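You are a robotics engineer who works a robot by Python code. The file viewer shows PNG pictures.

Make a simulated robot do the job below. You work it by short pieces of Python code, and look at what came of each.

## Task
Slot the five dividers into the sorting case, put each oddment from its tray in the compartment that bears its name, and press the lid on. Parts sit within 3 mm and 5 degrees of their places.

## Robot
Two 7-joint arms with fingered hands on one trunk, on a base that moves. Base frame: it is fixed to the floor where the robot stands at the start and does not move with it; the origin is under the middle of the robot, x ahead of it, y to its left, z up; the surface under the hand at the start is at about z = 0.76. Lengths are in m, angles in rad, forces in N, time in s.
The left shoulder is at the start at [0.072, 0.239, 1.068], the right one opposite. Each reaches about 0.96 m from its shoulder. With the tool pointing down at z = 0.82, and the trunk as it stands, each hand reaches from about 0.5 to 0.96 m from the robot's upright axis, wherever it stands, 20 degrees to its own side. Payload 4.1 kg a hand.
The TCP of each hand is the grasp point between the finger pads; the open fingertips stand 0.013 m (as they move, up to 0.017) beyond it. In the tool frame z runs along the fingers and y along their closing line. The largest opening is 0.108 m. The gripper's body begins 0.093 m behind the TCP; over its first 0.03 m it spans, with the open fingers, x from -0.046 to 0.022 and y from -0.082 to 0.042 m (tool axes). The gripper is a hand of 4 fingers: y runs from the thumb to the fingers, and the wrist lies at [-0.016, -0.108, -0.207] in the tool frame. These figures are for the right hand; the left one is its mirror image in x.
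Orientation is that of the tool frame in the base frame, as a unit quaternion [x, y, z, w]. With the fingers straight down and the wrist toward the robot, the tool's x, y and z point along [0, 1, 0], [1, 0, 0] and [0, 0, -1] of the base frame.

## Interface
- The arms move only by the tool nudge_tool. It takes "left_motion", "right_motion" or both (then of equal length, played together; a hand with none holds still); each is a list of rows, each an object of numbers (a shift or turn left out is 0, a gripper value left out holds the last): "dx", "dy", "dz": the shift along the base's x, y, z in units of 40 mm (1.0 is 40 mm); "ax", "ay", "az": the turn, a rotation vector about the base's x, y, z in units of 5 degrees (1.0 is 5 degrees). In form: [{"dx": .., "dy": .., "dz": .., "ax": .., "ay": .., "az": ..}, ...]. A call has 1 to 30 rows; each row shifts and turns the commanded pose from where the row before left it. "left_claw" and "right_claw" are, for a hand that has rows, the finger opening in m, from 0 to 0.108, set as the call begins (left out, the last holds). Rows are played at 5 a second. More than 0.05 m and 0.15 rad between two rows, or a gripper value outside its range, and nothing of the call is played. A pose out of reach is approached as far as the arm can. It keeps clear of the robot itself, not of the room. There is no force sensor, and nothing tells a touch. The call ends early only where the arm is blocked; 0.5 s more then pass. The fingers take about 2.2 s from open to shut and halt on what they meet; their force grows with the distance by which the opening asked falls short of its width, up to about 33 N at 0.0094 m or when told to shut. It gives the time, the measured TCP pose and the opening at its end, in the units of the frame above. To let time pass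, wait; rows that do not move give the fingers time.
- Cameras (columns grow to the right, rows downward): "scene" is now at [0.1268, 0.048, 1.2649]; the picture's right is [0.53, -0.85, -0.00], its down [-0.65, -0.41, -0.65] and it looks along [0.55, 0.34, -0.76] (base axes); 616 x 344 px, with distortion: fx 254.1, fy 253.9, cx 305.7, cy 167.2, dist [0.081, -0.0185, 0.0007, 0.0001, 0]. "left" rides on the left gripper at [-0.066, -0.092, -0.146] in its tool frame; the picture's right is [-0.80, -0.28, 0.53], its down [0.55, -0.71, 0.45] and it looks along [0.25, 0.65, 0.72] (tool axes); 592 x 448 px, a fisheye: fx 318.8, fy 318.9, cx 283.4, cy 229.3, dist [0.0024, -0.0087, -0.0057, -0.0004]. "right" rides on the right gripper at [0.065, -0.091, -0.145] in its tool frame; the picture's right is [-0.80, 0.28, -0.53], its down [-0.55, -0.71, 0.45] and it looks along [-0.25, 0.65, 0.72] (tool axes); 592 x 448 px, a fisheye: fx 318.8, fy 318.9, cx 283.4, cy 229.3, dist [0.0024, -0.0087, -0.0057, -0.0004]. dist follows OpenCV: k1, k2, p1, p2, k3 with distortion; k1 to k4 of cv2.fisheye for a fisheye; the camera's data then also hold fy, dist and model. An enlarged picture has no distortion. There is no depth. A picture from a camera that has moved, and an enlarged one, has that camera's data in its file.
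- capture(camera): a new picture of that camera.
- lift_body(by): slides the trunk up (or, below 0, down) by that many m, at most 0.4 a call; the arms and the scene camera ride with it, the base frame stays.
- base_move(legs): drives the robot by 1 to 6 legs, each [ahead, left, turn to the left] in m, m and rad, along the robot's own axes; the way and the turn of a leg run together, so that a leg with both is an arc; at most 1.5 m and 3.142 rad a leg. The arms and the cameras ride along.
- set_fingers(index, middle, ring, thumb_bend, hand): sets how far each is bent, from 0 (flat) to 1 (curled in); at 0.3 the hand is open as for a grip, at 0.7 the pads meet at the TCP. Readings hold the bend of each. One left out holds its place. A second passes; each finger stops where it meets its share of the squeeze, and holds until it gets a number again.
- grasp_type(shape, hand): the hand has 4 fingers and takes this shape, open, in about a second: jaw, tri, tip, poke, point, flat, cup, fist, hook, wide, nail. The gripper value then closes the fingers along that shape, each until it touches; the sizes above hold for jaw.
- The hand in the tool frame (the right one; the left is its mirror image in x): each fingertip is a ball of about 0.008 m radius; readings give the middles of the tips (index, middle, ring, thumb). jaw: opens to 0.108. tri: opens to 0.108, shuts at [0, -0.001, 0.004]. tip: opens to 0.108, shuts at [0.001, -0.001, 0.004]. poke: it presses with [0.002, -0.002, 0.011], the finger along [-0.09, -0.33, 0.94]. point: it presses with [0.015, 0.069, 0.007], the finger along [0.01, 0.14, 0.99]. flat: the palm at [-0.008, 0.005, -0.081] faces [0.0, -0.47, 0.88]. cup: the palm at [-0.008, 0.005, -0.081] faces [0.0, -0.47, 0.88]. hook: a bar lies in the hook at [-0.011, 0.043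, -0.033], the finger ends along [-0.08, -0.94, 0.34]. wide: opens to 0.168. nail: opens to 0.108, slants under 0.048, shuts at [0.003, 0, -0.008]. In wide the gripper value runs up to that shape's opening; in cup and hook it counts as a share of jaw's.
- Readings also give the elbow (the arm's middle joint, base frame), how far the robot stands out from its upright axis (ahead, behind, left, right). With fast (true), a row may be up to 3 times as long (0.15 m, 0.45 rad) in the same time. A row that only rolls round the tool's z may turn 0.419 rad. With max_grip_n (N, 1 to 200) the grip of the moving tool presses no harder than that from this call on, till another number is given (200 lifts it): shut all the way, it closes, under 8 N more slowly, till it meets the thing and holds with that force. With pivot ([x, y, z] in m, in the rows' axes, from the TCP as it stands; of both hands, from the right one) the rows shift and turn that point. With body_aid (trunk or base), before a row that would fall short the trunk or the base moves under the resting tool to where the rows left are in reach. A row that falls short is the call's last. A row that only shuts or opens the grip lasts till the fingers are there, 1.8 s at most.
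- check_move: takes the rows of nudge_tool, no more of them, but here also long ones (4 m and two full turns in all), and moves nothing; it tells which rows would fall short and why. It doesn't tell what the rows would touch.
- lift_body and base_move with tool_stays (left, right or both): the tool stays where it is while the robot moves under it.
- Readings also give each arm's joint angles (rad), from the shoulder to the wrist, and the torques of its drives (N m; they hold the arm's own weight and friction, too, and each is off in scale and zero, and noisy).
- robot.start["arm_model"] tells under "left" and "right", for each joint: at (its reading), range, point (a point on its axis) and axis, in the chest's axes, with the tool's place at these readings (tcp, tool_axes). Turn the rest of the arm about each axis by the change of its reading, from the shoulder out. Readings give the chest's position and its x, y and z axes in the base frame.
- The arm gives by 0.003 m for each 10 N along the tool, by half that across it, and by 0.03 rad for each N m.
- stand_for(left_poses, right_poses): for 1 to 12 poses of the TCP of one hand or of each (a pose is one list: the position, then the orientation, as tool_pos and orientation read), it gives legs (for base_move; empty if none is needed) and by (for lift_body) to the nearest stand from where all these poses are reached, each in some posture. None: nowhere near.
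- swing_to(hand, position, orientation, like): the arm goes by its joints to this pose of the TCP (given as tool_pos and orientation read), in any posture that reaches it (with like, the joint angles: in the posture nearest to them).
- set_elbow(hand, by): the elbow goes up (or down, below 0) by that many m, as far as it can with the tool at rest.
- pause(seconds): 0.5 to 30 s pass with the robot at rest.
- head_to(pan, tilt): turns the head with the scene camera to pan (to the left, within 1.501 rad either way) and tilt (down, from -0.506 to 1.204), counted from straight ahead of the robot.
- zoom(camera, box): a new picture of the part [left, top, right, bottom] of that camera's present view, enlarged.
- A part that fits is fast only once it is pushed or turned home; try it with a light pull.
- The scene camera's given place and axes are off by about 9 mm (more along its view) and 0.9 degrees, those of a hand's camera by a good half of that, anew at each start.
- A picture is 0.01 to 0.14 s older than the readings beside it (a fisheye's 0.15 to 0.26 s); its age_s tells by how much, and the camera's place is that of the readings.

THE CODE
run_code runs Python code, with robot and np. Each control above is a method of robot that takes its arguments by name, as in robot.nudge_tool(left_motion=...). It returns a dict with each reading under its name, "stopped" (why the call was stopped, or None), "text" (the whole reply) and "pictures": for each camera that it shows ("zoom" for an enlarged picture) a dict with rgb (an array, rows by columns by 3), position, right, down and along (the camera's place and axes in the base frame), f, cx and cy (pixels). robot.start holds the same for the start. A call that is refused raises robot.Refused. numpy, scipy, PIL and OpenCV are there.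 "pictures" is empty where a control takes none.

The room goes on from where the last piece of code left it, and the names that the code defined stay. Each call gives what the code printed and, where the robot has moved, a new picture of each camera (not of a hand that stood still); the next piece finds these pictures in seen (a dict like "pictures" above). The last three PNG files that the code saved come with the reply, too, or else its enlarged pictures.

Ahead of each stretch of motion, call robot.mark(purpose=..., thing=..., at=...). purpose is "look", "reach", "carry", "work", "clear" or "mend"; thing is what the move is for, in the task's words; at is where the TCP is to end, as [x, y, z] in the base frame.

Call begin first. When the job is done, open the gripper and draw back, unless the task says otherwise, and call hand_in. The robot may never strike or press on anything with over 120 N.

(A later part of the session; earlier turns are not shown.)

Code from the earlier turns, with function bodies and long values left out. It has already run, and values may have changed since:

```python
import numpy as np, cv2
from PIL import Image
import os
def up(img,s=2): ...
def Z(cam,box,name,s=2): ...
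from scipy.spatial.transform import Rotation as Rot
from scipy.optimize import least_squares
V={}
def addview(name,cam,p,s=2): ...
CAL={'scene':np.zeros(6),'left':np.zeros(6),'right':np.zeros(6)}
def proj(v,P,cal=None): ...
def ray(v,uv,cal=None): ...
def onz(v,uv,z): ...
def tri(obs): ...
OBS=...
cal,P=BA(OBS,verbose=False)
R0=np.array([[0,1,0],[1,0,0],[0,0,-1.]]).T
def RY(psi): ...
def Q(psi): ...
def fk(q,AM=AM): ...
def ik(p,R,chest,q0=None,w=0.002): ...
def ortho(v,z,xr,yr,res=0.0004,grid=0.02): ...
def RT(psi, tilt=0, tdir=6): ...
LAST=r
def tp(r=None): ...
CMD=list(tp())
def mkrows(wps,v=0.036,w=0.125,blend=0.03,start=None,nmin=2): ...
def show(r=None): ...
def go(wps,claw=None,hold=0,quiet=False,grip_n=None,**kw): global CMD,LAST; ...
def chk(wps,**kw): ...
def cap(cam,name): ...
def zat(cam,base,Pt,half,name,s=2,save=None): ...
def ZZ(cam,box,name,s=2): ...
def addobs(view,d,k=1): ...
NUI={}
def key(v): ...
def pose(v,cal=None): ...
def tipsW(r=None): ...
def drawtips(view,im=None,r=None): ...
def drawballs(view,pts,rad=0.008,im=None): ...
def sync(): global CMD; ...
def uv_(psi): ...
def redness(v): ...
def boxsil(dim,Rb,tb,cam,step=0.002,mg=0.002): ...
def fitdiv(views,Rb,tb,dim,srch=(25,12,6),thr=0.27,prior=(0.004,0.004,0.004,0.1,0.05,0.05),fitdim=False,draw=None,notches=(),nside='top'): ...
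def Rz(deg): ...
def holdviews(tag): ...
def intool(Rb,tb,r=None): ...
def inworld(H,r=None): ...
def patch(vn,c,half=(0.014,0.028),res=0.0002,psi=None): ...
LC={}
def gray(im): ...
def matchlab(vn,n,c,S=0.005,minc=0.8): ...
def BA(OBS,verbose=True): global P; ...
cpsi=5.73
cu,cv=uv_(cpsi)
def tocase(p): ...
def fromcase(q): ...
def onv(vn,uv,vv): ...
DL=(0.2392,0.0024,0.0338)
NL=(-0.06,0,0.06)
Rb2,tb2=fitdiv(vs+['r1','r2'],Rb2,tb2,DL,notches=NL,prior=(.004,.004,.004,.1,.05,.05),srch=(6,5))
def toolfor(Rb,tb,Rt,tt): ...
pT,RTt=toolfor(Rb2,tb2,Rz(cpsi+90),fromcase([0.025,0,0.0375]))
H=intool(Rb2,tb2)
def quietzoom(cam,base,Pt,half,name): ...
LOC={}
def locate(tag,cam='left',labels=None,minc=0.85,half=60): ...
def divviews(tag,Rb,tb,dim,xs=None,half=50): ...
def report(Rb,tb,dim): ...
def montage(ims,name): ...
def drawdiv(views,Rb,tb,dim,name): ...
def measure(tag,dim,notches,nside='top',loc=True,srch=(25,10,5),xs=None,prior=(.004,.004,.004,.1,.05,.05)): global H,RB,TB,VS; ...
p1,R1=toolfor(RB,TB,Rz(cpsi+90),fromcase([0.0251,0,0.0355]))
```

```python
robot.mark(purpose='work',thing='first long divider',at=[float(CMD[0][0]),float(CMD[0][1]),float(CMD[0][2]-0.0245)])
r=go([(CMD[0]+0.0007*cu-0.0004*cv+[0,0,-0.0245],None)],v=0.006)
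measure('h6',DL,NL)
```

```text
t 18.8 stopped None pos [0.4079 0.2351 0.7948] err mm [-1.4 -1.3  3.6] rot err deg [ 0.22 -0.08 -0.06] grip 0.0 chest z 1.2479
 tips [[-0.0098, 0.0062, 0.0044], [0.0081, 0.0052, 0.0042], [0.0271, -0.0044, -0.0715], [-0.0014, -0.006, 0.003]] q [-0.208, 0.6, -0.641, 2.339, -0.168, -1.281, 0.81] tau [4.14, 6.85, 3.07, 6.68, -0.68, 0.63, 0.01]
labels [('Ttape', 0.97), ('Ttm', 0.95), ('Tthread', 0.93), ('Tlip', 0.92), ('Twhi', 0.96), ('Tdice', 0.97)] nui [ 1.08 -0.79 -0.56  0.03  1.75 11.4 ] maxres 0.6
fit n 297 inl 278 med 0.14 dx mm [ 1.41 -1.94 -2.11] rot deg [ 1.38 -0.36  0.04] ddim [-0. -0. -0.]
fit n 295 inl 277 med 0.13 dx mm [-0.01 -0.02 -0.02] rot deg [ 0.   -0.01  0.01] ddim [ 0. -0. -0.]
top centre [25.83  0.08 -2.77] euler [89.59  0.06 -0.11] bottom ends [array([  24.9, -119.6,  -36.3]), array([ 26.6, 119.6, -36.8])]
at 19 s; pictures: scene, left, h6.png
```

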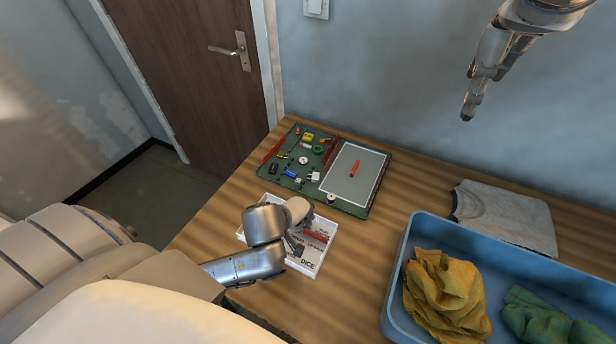

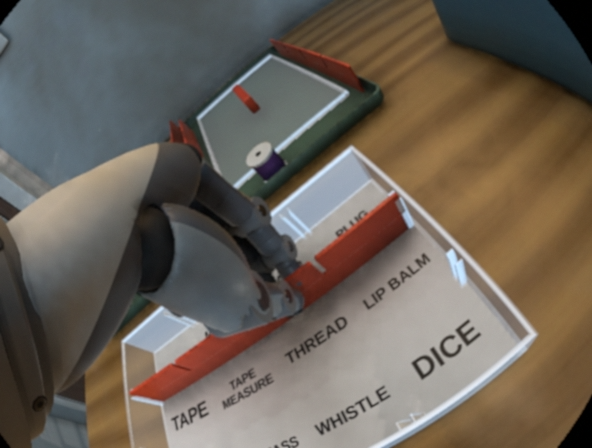

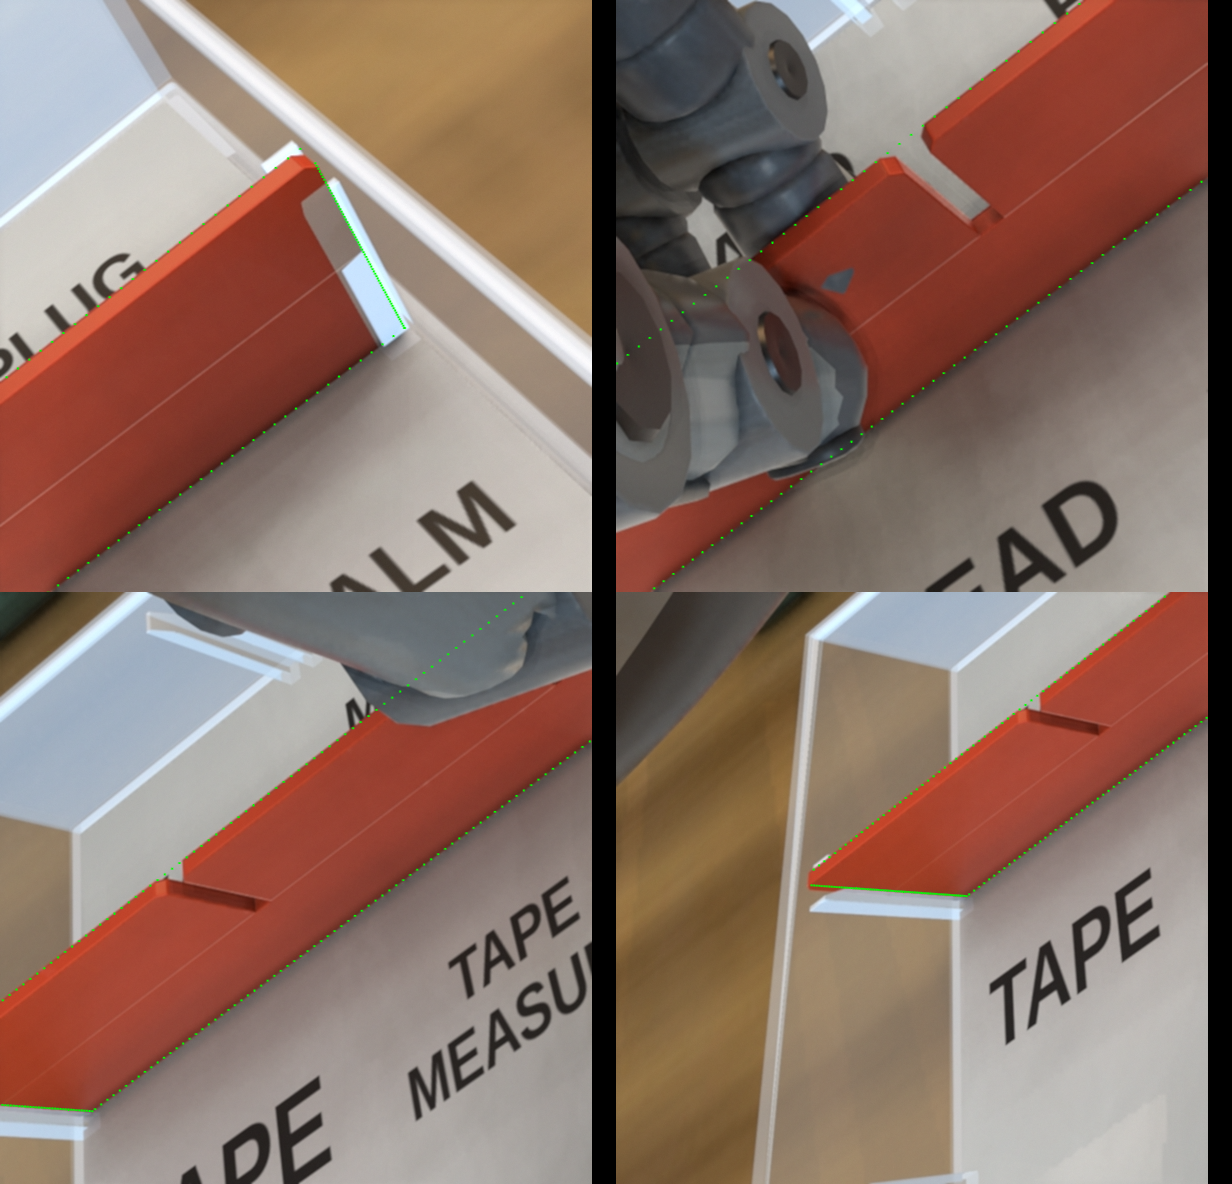

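```python
cL2=(P['L2tf']+P['L2tn'])/2; u2,v2=uv_(6.06); g2=cL2-0.036*u2; g2[2]=0.7945
robot.mark(purpose='clear',thing='first long divider',at=[0.409,0.236,0.84])
r=go([(CMD[0]+[0,0,0.003],None)],claw=0.016,nmin=1,hold=1,quiet=True)
wp=[(CMD[0]+[0,0,0.055],None),(g2+[0,0,0.055],RT(-89)),(g2+[0,0,0.022],None)]
chk(wp)
robot.mark(purpose='reach',thing='second long divider',at=[float(x) for x in g2])
r=go(wp,blend=0.025)
cap('left','k1'); Rb,tb=Rz(6.06),cL2.copy(); VS=divviews('k1',Rb,tb,DL)
RB,TB=fitdiv(VS,Rb,tb,DL,notches=NL,prior=(.004,.004,.0005,.003,.003,.03)); drawdiv(VS,RB,TB,DL,'k1.png')
print(TB,Rot.from_matrix(RB).as_euler('zyx',degrees=True),intool(RB,TB)[1])
```

```text
17 every row is in reach
left fingertips at the last pose, as now bent (base frame): [[0.644, 0.094, 0.812], [0.663, 0.095, 0.812], [0.68, 0.118, 0.882], [0.653, 0.127, 0.813]]
t 23.8 stopped None pos [0.653  0.1119 0.8164] err mm [-1.5  1.1 -0.1] rot err deg [-0.11 -0.23 -0.08] grip 0.0157 chest z 1.2489
 tips [[-0.0095, 0.0161, 0.0039], [0.0087, 0.0155, 0.0033], [0.0269, -0.0079, -0.0594], [0.0001, -0.0165, 0.0029]] q [0.829, 0.628, -0.866, 1.471, 1.482, -1.133, -0.838] tau [30.36, 7.53, 11.58, 4.83, -0.28, 0.86, 0.05]
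fit n 288 inl 280 med 0.15 dx mm [ 1.   -3.05 -0.07] rot deg [ 0.09 -0.    0.08] ddim [-0.  0.  0.]
[0.6917 0.1117 0.7966] [6.1414 0.0055 0.0943] [0.0386 0.0008 0.02  ]
at 24 s; pictures: scene, left, k1.png
```

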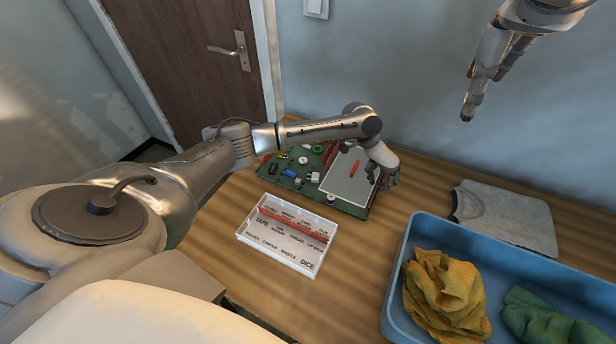

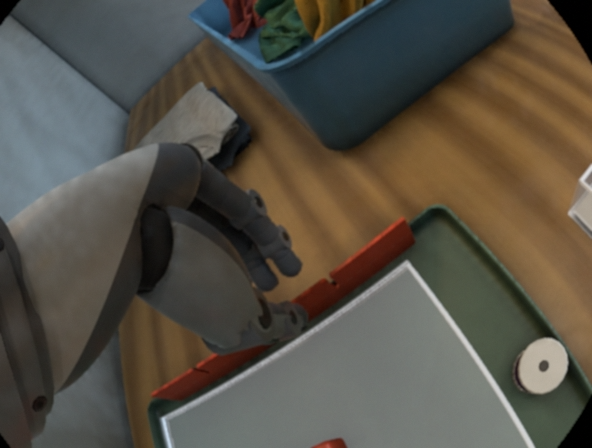

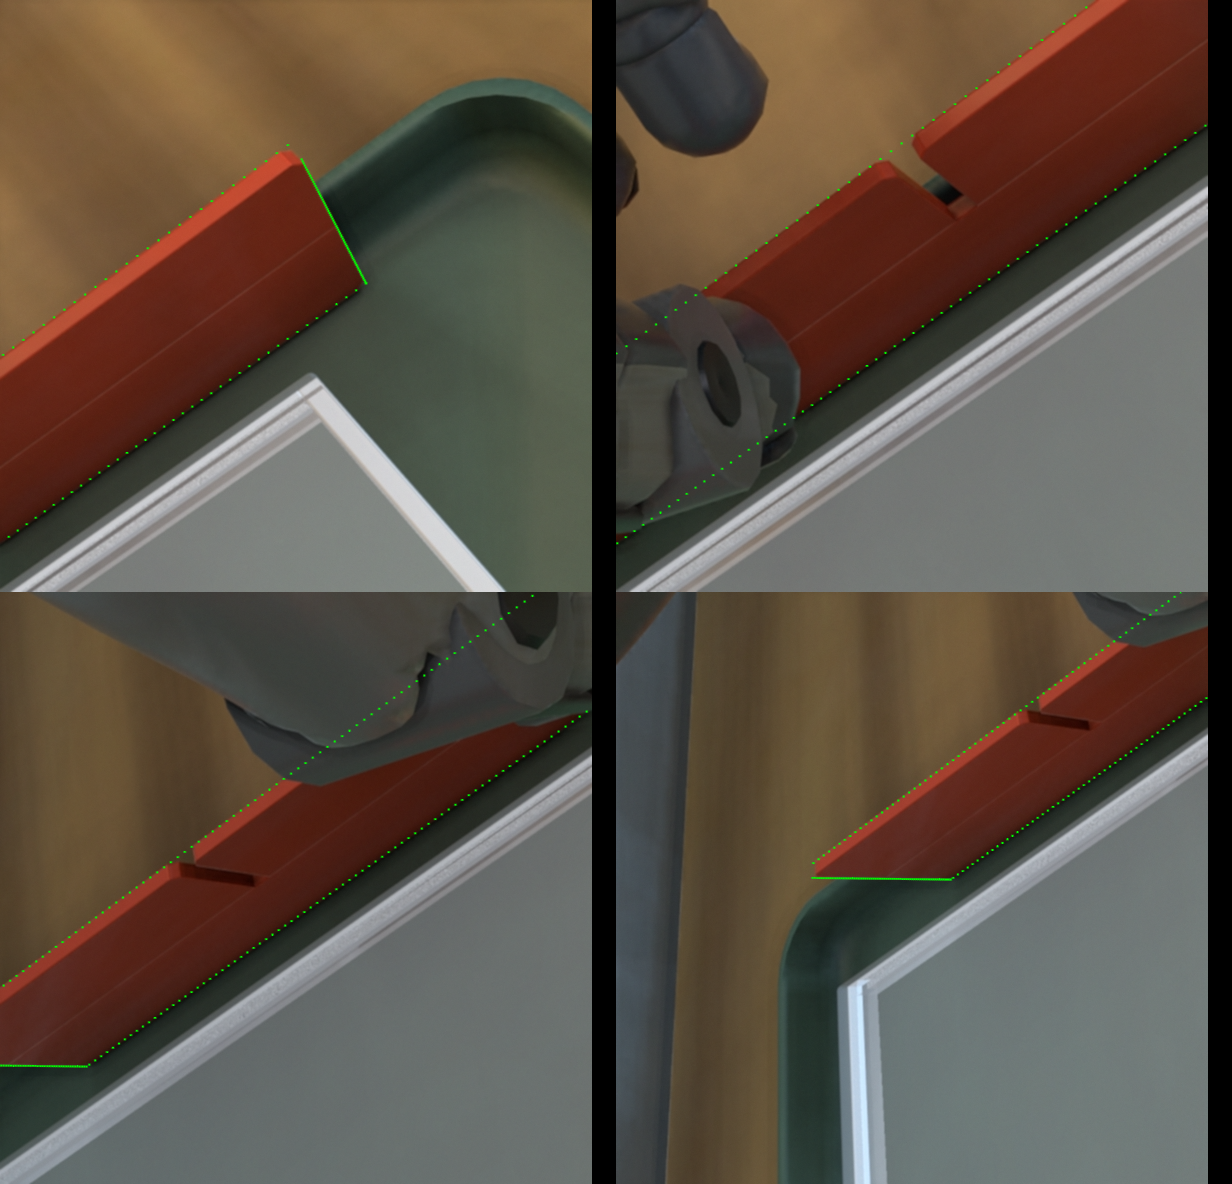

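```python
addobs('k1v0',{'L2tn':(295,157),'L2bn':(362,288)},2); addobs('k1v3',{'L2tf':(199,280)},2)
ZZ('left',[495,320,592,410],'k1s'); print(proj('k1s',P['spool']))
ZZ('scene',[232,188,342,282],'n2')
locate('sc1',cam='scene')
```

```text
[[576.2786 209.5111]]
labels [('Tcell', 0.89), ('Tmem', 0.94), ('Tcard', 0.94), ('Tplug', 0.94), ('Ttape', 0.98), ('Ttm', 0.97), ('Tthread', 0.97), ('Tlip', 0.96), ('Tpad', 0.98), ('Tcomp', 0.98), ('Twhi', 0.99), ('Tdice', 0.99)] nui [ 1.59 -0.32  0.22 -0.49 -0.59  3.43] maxres 0.5
at 24 s; pictures: k1s.png, n2.png
```

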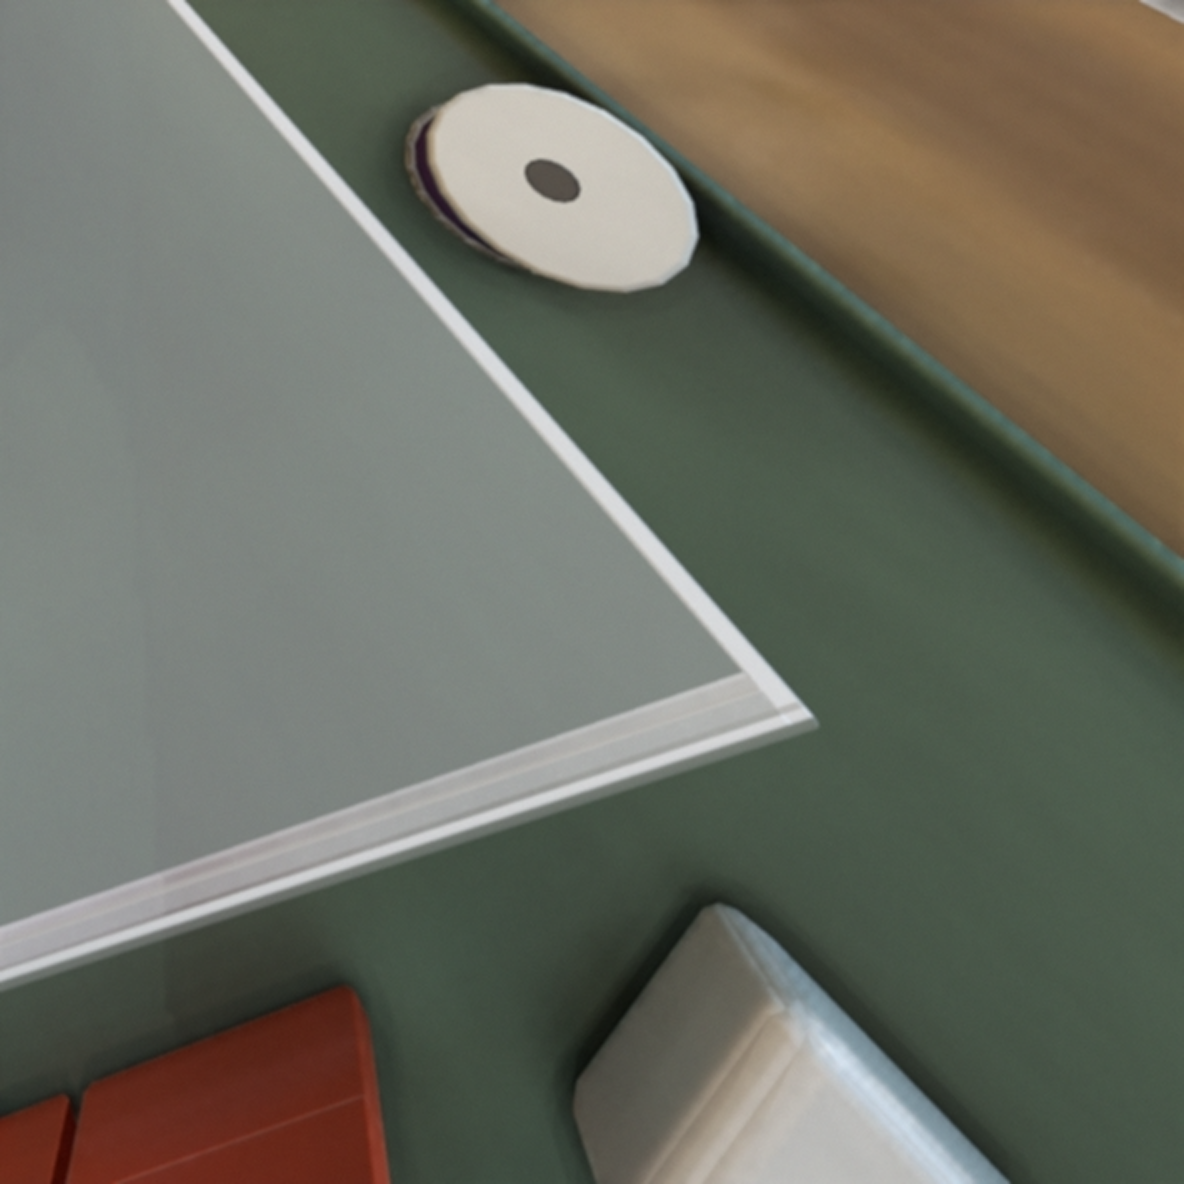

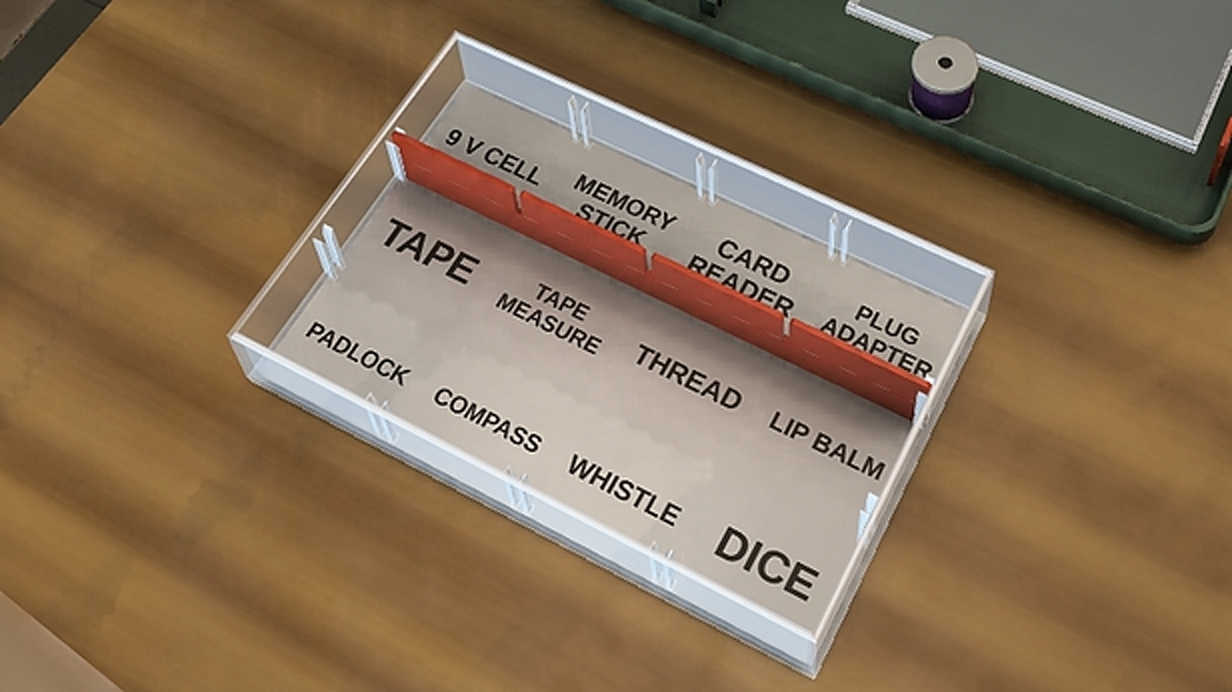

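```python
addobs('k1s',{'spool':(552,180)})
oldCAL={k:v.copy() for k,v in CAL.items()}
BA(OBS,verbose=False); print(CAL, oldCAL); print(NUI[key(V['k1s'])]*1000)
C=np.mean([P[k] for k in ('Cfl','Cfr','Cnl','Cnr')],0); ZT=C[2]; ZF=np.mean([P[k][2] for k in LC])
dv=P['Cfl']+P['Cnl']-P['Cfr']-P['Cnr']; print(C,ZF,np.degrees(np.arctan2(-dv[0],dv[1])))
def pinchinfo(Rb,tb,tag):
    # divider in the tool frame, from the nominal reading (no per-picture correction)
    Hh=intool(Rb,tb); d_=Hh[0][:,0]; s=-Hh[1][0]/d_[0]; q=Hh[1]+s*d_
    print(tag,'top edge at tool x=0:',np.round(q*1000,1),'along',round(s*1000,1),'yaw',round(np.degrees(np.arctan(d_[1]/d_[0])),2)); return q
NUI.pop(key(V['k1']),None)
RB,TB=fitdiv(VS,RB,TB,DL,notches=NL,prior=(.004,.004,.004,.003,.003,.03),srch=(25,8,5)); print(TB); q=pinchinfo(RB,TB,'now')
for nm,views in (('h2',['h2a','h2b','h2c']),):
    k=key(V[views[0]]); sv=NUI.pop(k)
    pp=np.array([0.409,0.2353,0.8466]); RR=Rot.from_rotvec(np.radians([0,.16,.12])).as_matrix()@RT(3.2)
    a_,b_=fitdiv(views,Rb2,tb2,DL,notches=NL); a_,b_=fitdiv(views,a_,b_,DL,notches=NL,srch=(5,4)); NUI[k]=sv
    d_=RR.T@a_[:,0]; t_=RR.T@(b_-pp); print('held before',(t_-t_[0]/d_[0]*d_)*1000)
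```

```text
{'scene': array([ 0.0056, -0.0053, -0.019 ,  0.0049, -0.0082, -0.0049]), 'left': array([-0.    ,  0.0028, -0.0017,  0.0084,  0.0018, -0.0001]), 'right': array([ 0.0015, -0.0009, -0.0131, -0.0021,  0.0036,  0.0009])} {'scene': array([ 0.0065, -0.0062, -0.018 ,  0.0042, -0.009 , -0.0039]), 'left': array([-0.0002,  0.0026, -0.    ,  0.0068,  0.0018,  0.0006]), 'right': array([ 0.0018, -0.0011, -0.0116, -0.0028,  0.0025,  0.0013])}
[-0.245   0.8563  0.5748  0.018   0.3432 -0.7668]
[0.3809 0.2678 0.8005] 0.7644906447337759 5.747473655731121
fit n 283 inl 275 med 0.15 dx mm [-0.68  0.78  0.5 ] rot deg [ 0.04 -0.01  0.02] ddim [-0.  0.  0.]
[0.6909 0.1124 0.7971]
now top edge at tool x=0: [ 0.   3.6 19.3] along -38.0 yaw -5.24
fit n 228 inl 221 med 0.14 dx mm [0.24 1.25 1.  ] rot deg [-0.03  0.05  0.05] ddim [ 0. -0. -0.]
fit n 231 inl 225 med 0.14 dx mm [0.   0.01 0.  ] rot deg [-0.01  0.   -0.  ] ddim [ 0. -0. -0.]
held before [ 0.      1.8955 -4.7998]
at 24 s; pictures: none, as the robot has not moved
```

```python
cpsi=5.75; cu,cv=uv_(cpsi)
ty=CMD[1][:,1]
g=CMD[0]+0.0017*ty+[0,0,-0.0233]
r=go([(g+[0,0,.012],None),(g,None)],v=0.012,blend=0.004,claw=0.012)
H=intool(RB,TB)
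measure('k2',DL,NL,loc=False,prior=(.004,.004,.002,.003,.003,.03)); pinchinfo(RB,TB,'astride')
```

```text
t 24.9 stopped None pos [0.6535 0.1094 0.7937] err mm [-1.1  0.3  0.5] rot err deg [-0.23 -0.12  0.15] grip 0.0115 chest z 1.2488
 tips [[-0.0096, 0.0148, 0.0042], [0.0093, 0.0132, 0.0033], [0.0269, -0.0079, -0.0594], [0.0005, -0.0135, 0.0027]] q [0.813, 0.599, -0.876, 1.422, 1.47, -1.11, -0.871] tau [31.11, 7.83, 10.23, 4.57, -0.44, 0.82, 0.08]
fit n 297 inl 284 med 0.29 dx mm [-0.84 -6.3   1.71] rot deg [11.59 -0.08 -0.31] ddim [ 0. -0. -0.]
fit n 347 inl 331 med 0.15 dx mm [-0.01 -0.04 -0.04] rot deg [ 0.01 -0.    0.  ] ddim [-0.  0.  0.]
top centre [ 292.04 -192.04   -1.74] euler [ 0.1  -0.05 11.73] bottom ends [array([ 172.5, -185.4,  -35. ]), array([ 411.7, -185. ,  -34.7])]
astride top edge at tool x=0: [ 0.   7.2 -5. ] along -37.3 yaw -4.69
at 25 s; pictures: scene, left, k2.png
```

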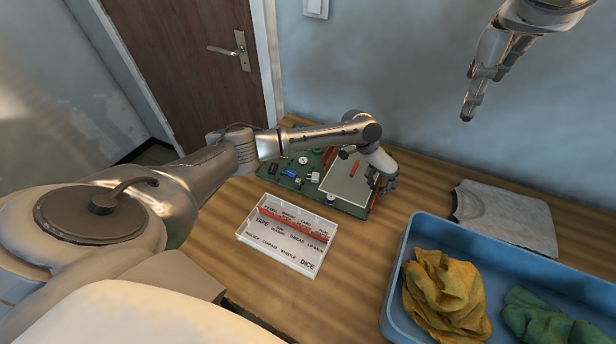

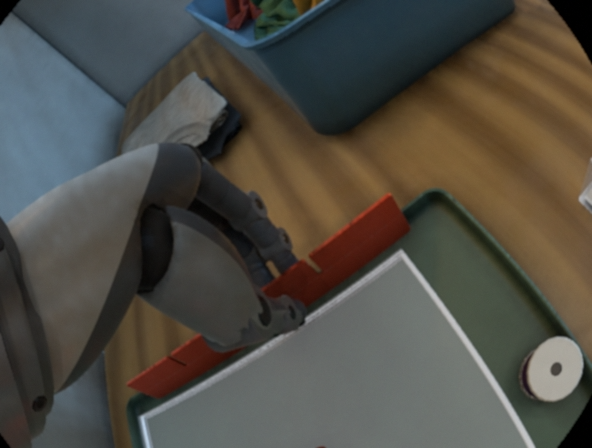

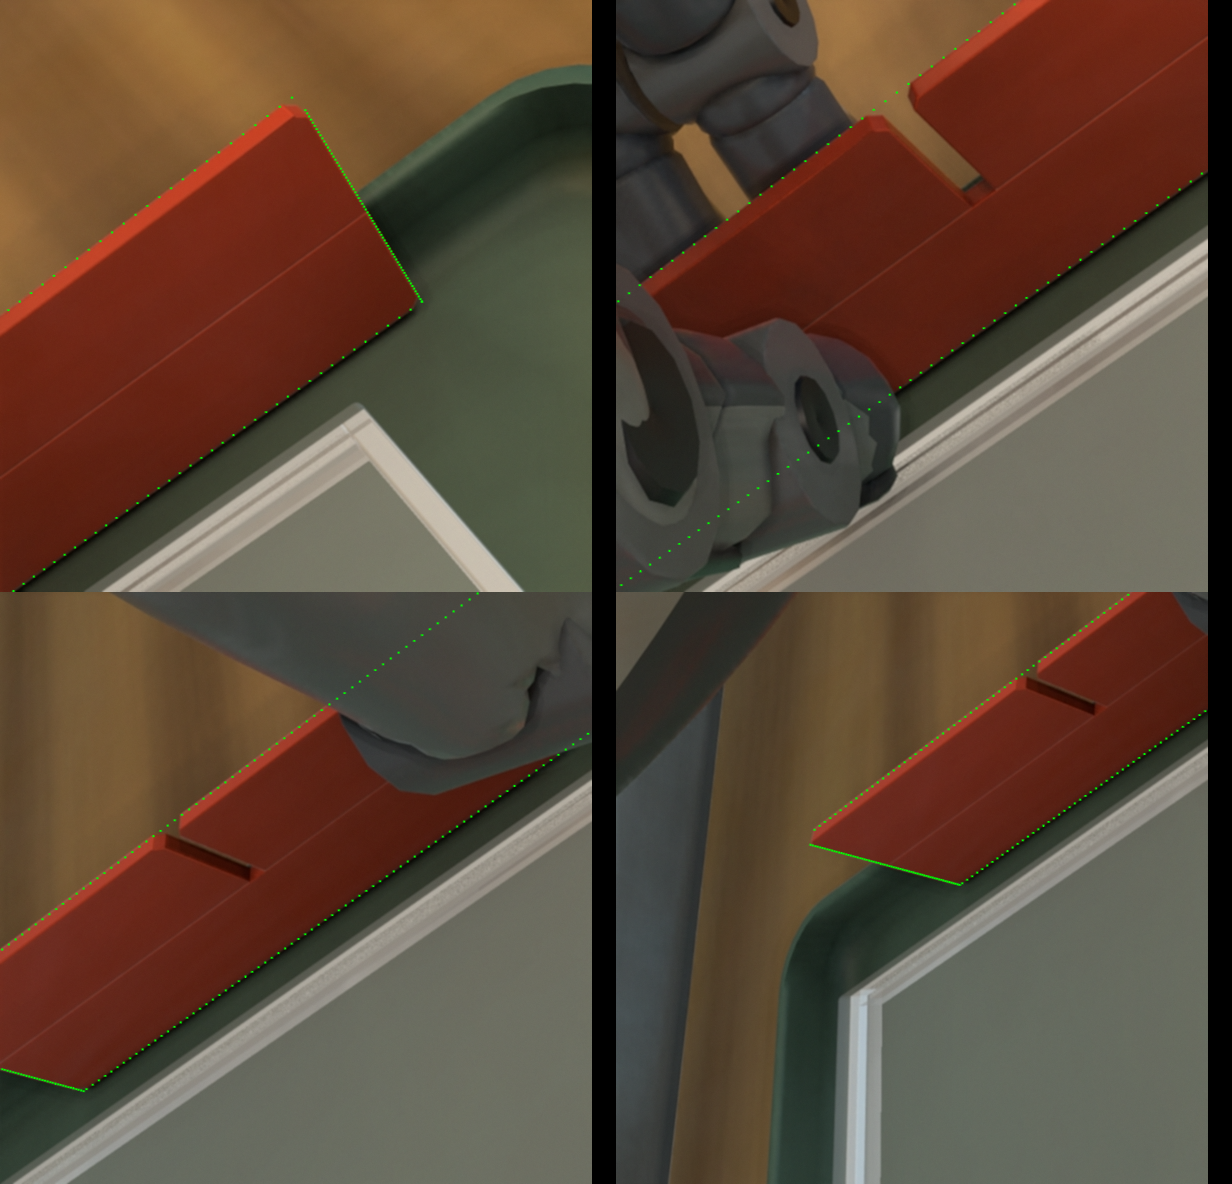

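```python
r=go([(CMD[0]-0.0012*ty,None)],nmin=1,hold=2,claw=0.0,grip_n=20)
Hh=intool(Rz(6.1),TB+np.array([0,0.0055,0])); H=Hh
measure('k3',DL,NL,loc=False); pinchinfo(RB,TB,'held')
```

```text
t 26.1 stopped None pos [0.6528 0.1101 0.7927] err mm [-1.8 -0.2 -0.5] rot err deg [-0.23 -0.12  0.15] grip 0.0 chest z 1.2488
 tips [[-0.0089, 0.0071, 0.0032], [0.0095, 0.006, 0.0038], [0.0267, -0.0082, -0.0613], [-0.0013, -0.0071, 0.0029]] q [0.813, 0.6, -0.874, 1.421, 1.471, -1.11, -0.874] tau [30.02, 7.3, 10.71, 4.96, -0.34, 0.85, 0.06]
fit n 293 inl 290 med 0.15 dx mm [-0.18  1.84 -1.56] rot deg [ 1.13 -0.04 -1.03] ddim [-0.  0.  0.]
fit n 294 inl 291 med 0.14 dx mm [-0.01 -0.01 -0.01] rot deg [ 0.01 -0.01  0.  ] ddim [-0.  0.  0.]
top centre [ 292.39 -184.74   -3.31] euler [-0.67 -0.05  1.14] bottom ends [array([ 172.8, -182.7,  -37.2]), array([ 412. , -185.5,  -37. ])]
held top edge at tool x=0: [ 0.   0.2 -4.5] along -37.7 yaw -3.93
at 26 s; pictures: scene, left, k3.png
```

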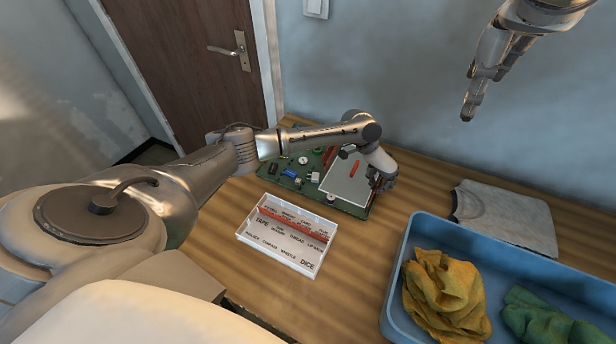

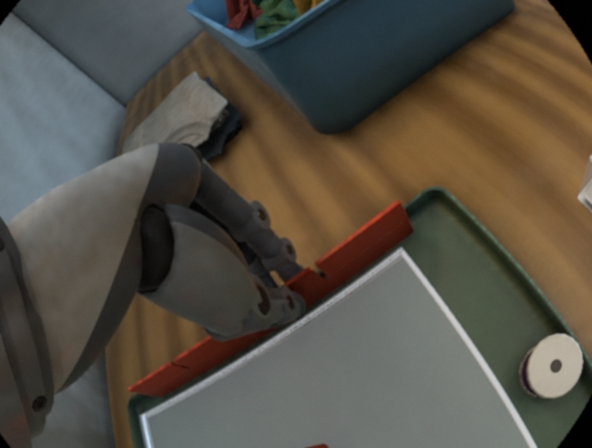

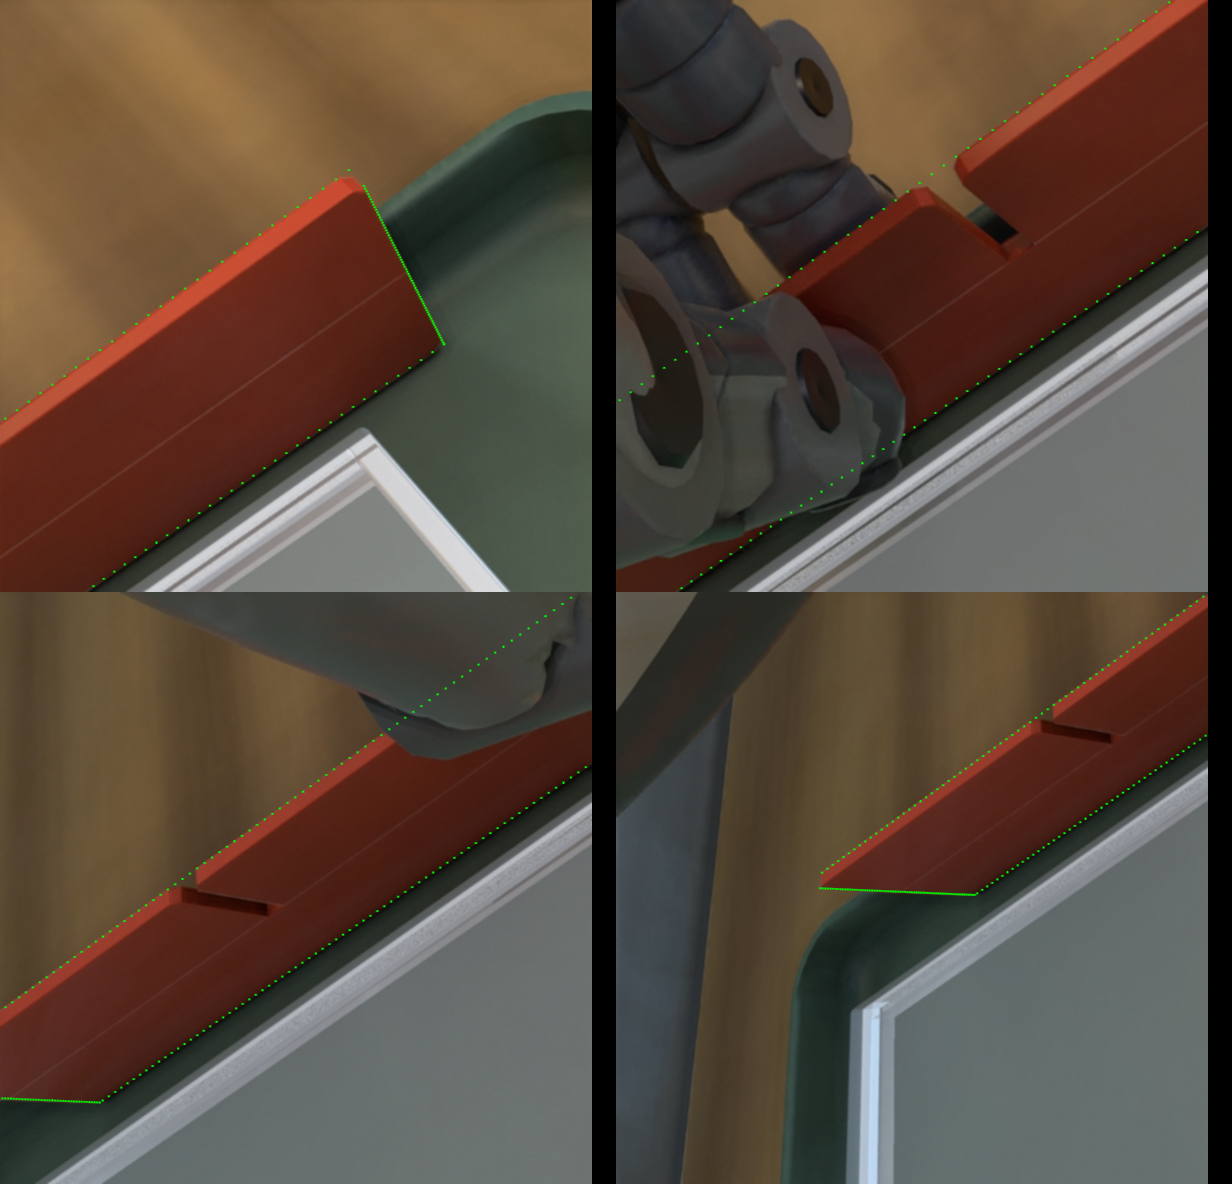

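```python
def toolH(Rt,tt,Hh=None):
    Hh=Hh or H; R=Rt@Hh[0].T; return tt-R@Hh[1],R
pT,RTt=toolH(Rz(cpsi+90),fromcase([-0.025,0,0.044]))
print(pT,Rot.from_matrix(RTt@R0.T).as_euler('zyx',degrees=True))
wp=[(CMD[0]+[0,0,0.065],None),(pT+[0,0,0.018],RTt),(pT,None)]
chk(wp); chk(wp+[(pT-[0,0,.048],None)])
```

```text
[0.3597 0.2278 0.84  ] [ 1.824  -1.3611  0.1985]
17 left hand would fall short: row 15, 16 (row 15: joint 4 at its end (1 is at the shoulder); short by 0.022 m and 0.105 rad; the last pose is in reach with the trunk moved by 0.05 m; with body_aid the robot looks for a place from which the rows are in reach)
left fingertips at the last pose, as now bent (base frame): [[0.366, 0.22, 0.836], [0.364, 0.238, 0.836], [0.348, 0.255, 0.902], [0.351, 0.227, 0.837]]
19 left hand would fall short: row 15, 16 (row 15: the arm would meet the robot's body; short by 0.007 m and 0.035 rad; another posture of the arm reaches the last pose; with body_aid the robot looks for a place from which the rows are in reach)
left fingertips at the last pose, as now bent (base frame): [[0.366, 0.219, 0.788], [0.365, 0.237, 0.788], [0.349, 0.254, 0.854], [0.352, 0.226, 0.789]]
at 26 s; pictures: scene
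```

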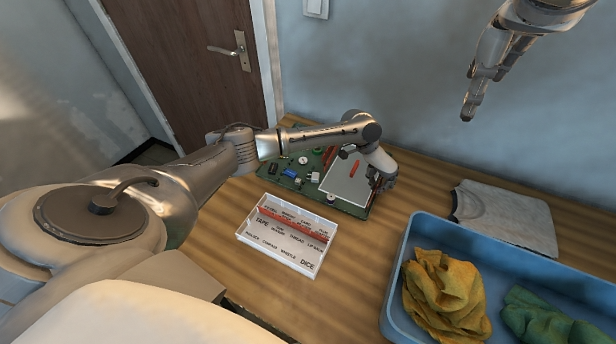

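```python
T={'L2h':(pT+[0,0,.012],RTt),'S3':([0.664,0.298,0.794],RT(-86)),'S3p':([0.336,0.204,0.845],RT(-88)),
'S2n':([0.70,0.326,0.794],RT(-88)),'S2t':([0.75,0.331,0.794],RT(-88,15)),'S2t20':([0.75,0.331,0.794],RT(-88,20)),'S2tp':([0.381,0.268,0.845],RT(-88,20)),
'S1':([0.63,0.505,0.794],RT(-90)),'S1n':([0.58,0.502,0.794],RT(-90)),'S1t':([0.63,0.505,0.794],RT(-90,10)),'S1tp':([0.375,0.328,0.845],RT(-88,10)),'S1np':([0.325,0.323,0.845],RT(-88)),
'memt':([0.775,0.50,0.772],RT(-62,25,28)),'whi':([0.772,0.375,0.776],RT(38)),'tm':([0.765,0.443,0.776],RT(10)),
'lid':([0.705,0.208,0.785],RT(-84)),'dice':([0.34,0.173,0.84],RT(6)),'pad':([0.322,0.353,0.84],RT(6)),'cmp':([0.328,0.293,0.84],RT(-40)),'whip':([0.334,0.233,0.84],RT(6))}
q0=np.array(LAST['left_joint angles'])
for dz in (.18,.22,.25,.28):
    ch=np.array([0.004,0.002,1.068+dz]); out=[]
    for n,(p,R) in T.items():
        q,er,mg=ik(np.array(p),R,ch,q0=np.array([0.3,0.6,-0.7,1.9,0.6,-1.3,0.])); out.append('%s %.2f/%.2f%s'%(n,mg,q[3],'!%.0f'%(er*1000) if er>.001 else ''))
    print(dz,' | '.join(out))
```

```text
0.18 L2h 0.01/2.50!9 | S3 0.81/1.23 | S3p 0.01/2.50 | S2n 0.69/0.89 | S2t 0.84/0.92 | S2t20 0.92/1.05 | S2tp 0.32/2.19 | S1 0.49/0.64 | S1n 0.60/1.07 | S1t 0.66/1.00 | S1tp 0.15/2.36 | S1np 0.12/2.40 | memt 0.63/0.67 | whi 0.87/1.11 | tm 1.08/1.12 | lid 0.85/1.09 | dice 0.03/2.49 | pad 0.01/2.50 | cmp 0.11/2.40 | whip 0.01/2.50!11
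0.22 L2h 0.06/2.45 | S3 0.81/1.11 | S3p 0.09/2.43 | S2n 0.65/0.68 | S2t 0.70/0.74 | S2t20 0.87/0.91 | S2tp 0.39/2.12 | S1 0.33/0.37!5 | S1n 0.60/0.94 | S1t 0.66/0.85 | S1tp 0.22/2.29 | S1np 0.19/2.33 | memt 0.33/0.37!6 | whi 0.92/0.95 | tm 0.95/0.98 | lid 0.86/0.95 | dice 0.12/2.39 | pad 0.11/2.40 | cmp 0.21/2.31 | whip 0.06/2.45
0.25 L2h 0.14/2.37 | S3 0.81/1.00 | S3p 0.15/2.36 | S2n 0.34/0.37!2 | S2t 0.37/0.41 | S2t20 0.71/0.75 | S2tp 0.46/2.05 | S1 0.33/0.37!13 | S1n 0.59/0.80 | S1t 0.64/0.68 | S1tp 0.28/2.24 | S1np 0.25/2.27 | memt 0.33/0.36!17 | whi 0.79/0.83 | tm 0.82/0.86 | lid 0.76/0.80 | dice 0.20/2.31 | pad 0.20/2.32 | cmp 0.28/2.23 | whip 0.15/2.37
0.28 L2h 0.23/2.28 | S3 0.80/0.86 | S3p 0.23/2.29 | S2n 0.33/0.37!12 | S2t 0.33/0.37!10 | S2t20 0.36/0.39 | S2tp 0.55/1.97 | S1 0.33/0.36!22 | S1n 0.53/0.57 | S1t 0.33/0.37!3 | S1tp 0.34/2.17 | S1np 0.31/2.20 | memt 0.33/0.36!29 | whi 0.65/0.68 | tm 0.66/0.70 | lid 0.50/0.53 | dice 0.28/2.23 | pad 0.28/2.23 | cmp 0.36/2.15 | whip 0.24/2.28
at 26 s; pictures: none, as the robot has not moved
```

```python
robot.mark(purpose='carry',thing='second long divider',at=[float(pT[0]),float(pT[1]),0.793])
LAST=robot.lift_body(by=0.06); CMD[0]=CMD[0]+[0,0,0.06]; show()
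wp=[(pT+[0.02,0,0.012],RTt),(pT,None)]
chk(wp); chk(wp+[(pT-[0,0,.048],None)])
```

```text
t 27.4 stopped None pos [0.6537 0.1102 0.8533] err mm [-0.9 -0.1  0.1] rot err deg [-0.23 -0.12  0.15] grip 0.0 chest z 1.3093
 tips [[-0.0102, 0.0059, 0.0042], [0.0095, 0.006, 0.0038], [0.0272, -0.0053, -0.0707], [-0.0017, -0.0071, 0.0014]] q [0.815, 0.602, -0.88, 1.421, 1.473, -1.107, -0.874] tau [31.14, 7.87, 10.41, 5.18, -0.42, 0.62, 0.07]
16 every row is in reach
left fingertips at the last pose, as now bent (base frame): [[0.365, 0.218, 0.836], [0.364, 0.237, 0.836], [0.351, 0.254, 0.911], [0.351, 0.226, 0.838]]
17 every row is in reach
left fingertips at the last pose, as now bent (base frame): [[0.365, 0.218, 0.788], [0.364, 0.237, 0.788], [0.351, 0.254, 0.863], [0.351, 0.227, 0.789]]
at 27 s; pictures: scene, right, left
```

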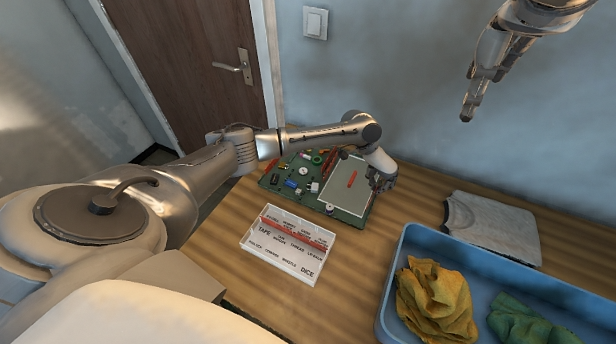

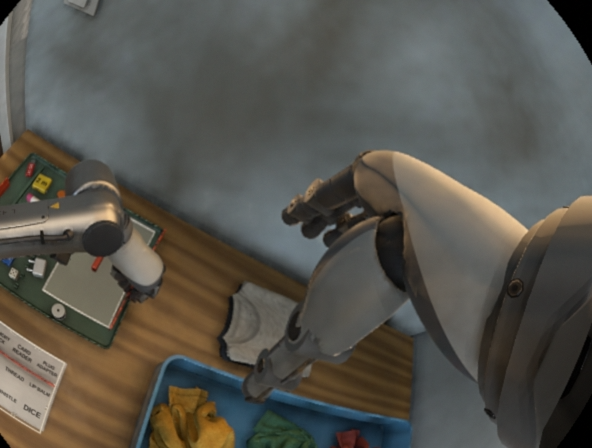

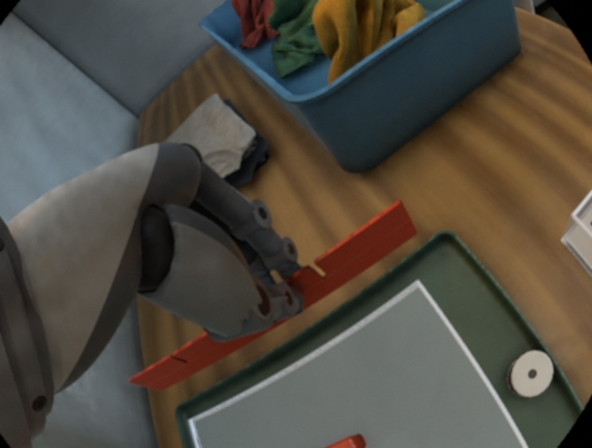

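```python
measure('k4',DL,NL,loc=False); pinchinfo(RB,TB,'held'); os.remove('k4.png')
pT,RTt=toolH(Rz(cpsi+90-0.2),fromcase([-0.0255,0,0.041]))
r=go([(pT+[0.02,0,0.014],RTt),(pT,None)],v=0.03,w=0.11,blend=0.015)
measure('k5',DL,NL)
```

```text
fit n 298 inl 296 med 0.13 dx mm [-0.33 -1.13  3.48] rot deg [ 2.34  0.9  -2.6 ] ddim [ 0. -0. -0.]
fit n 301 inl 296 med 0.13 dx mm [-0.01 -0.07 -0.08] rot deg [ 0.02  0.01 -0.  ] ddim [ 0. -0. -0.]
top centre [ 292.93 -185.98   60.66] euler [-3.29  0.78  3.53] bottom ends [array([ 173.1, -177.1,   29. ]), array([ 411.9, -190.7,   24.9])]
held top edge at tool x=0: [ 0.  -0.2 -8.5] along -37.4 yaw -1.37
t 31.5 stopped None pos [0.3578 0.2271 0.8324] err mm [-2.1 -1.2 -0.6] rot err deg [-0.1   0.14  0.16] grip 0.0 chest z 1.3072
 tips [[-0.0091, 0.0062, 0.0046], [0.0095, 0.006, 0.0038], [0.0272, -0.0053, -0.0707], [-0.0009, -0.0074, 0.0032]] q [-0.377, 0.473, -0.653, 2.332, -0.372, -1.246, 0.806] tau [1.01, 3.92, 2.42, 9.19, -1.56, 0.83, 0.02]
labels [('Tpad', 0.96), ('Tcomp', 0.96), ('Twhi', 0.95), ('Tdice', 0.96)] nui [ 1.79 -1.68  0.53 -0.54 -0.46  5.68] maxres 0.6
fit n 330 inl 323 med 0.13 dx mm [-1.73 -1.51 -2.93] rot deg [ 1.47 -1.12  2.44] ddim [-0.  0.  0.]
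fit n 330 inl 323 med 0.13 dx mm [-0.01 -0.01 -0.01] rot deg [ 0.   -0.01  0.  ] ddim [-0.  0.  0.]
top centre [-26.29  -2.68  37.36] euler [92.39  1.65  1.01] bottom ends [array([ -22.3, -121.6,    1.3]), array([-32.2, 117.4,   5.8])]
at 31 s; pictures: scene, left, k5.png
```

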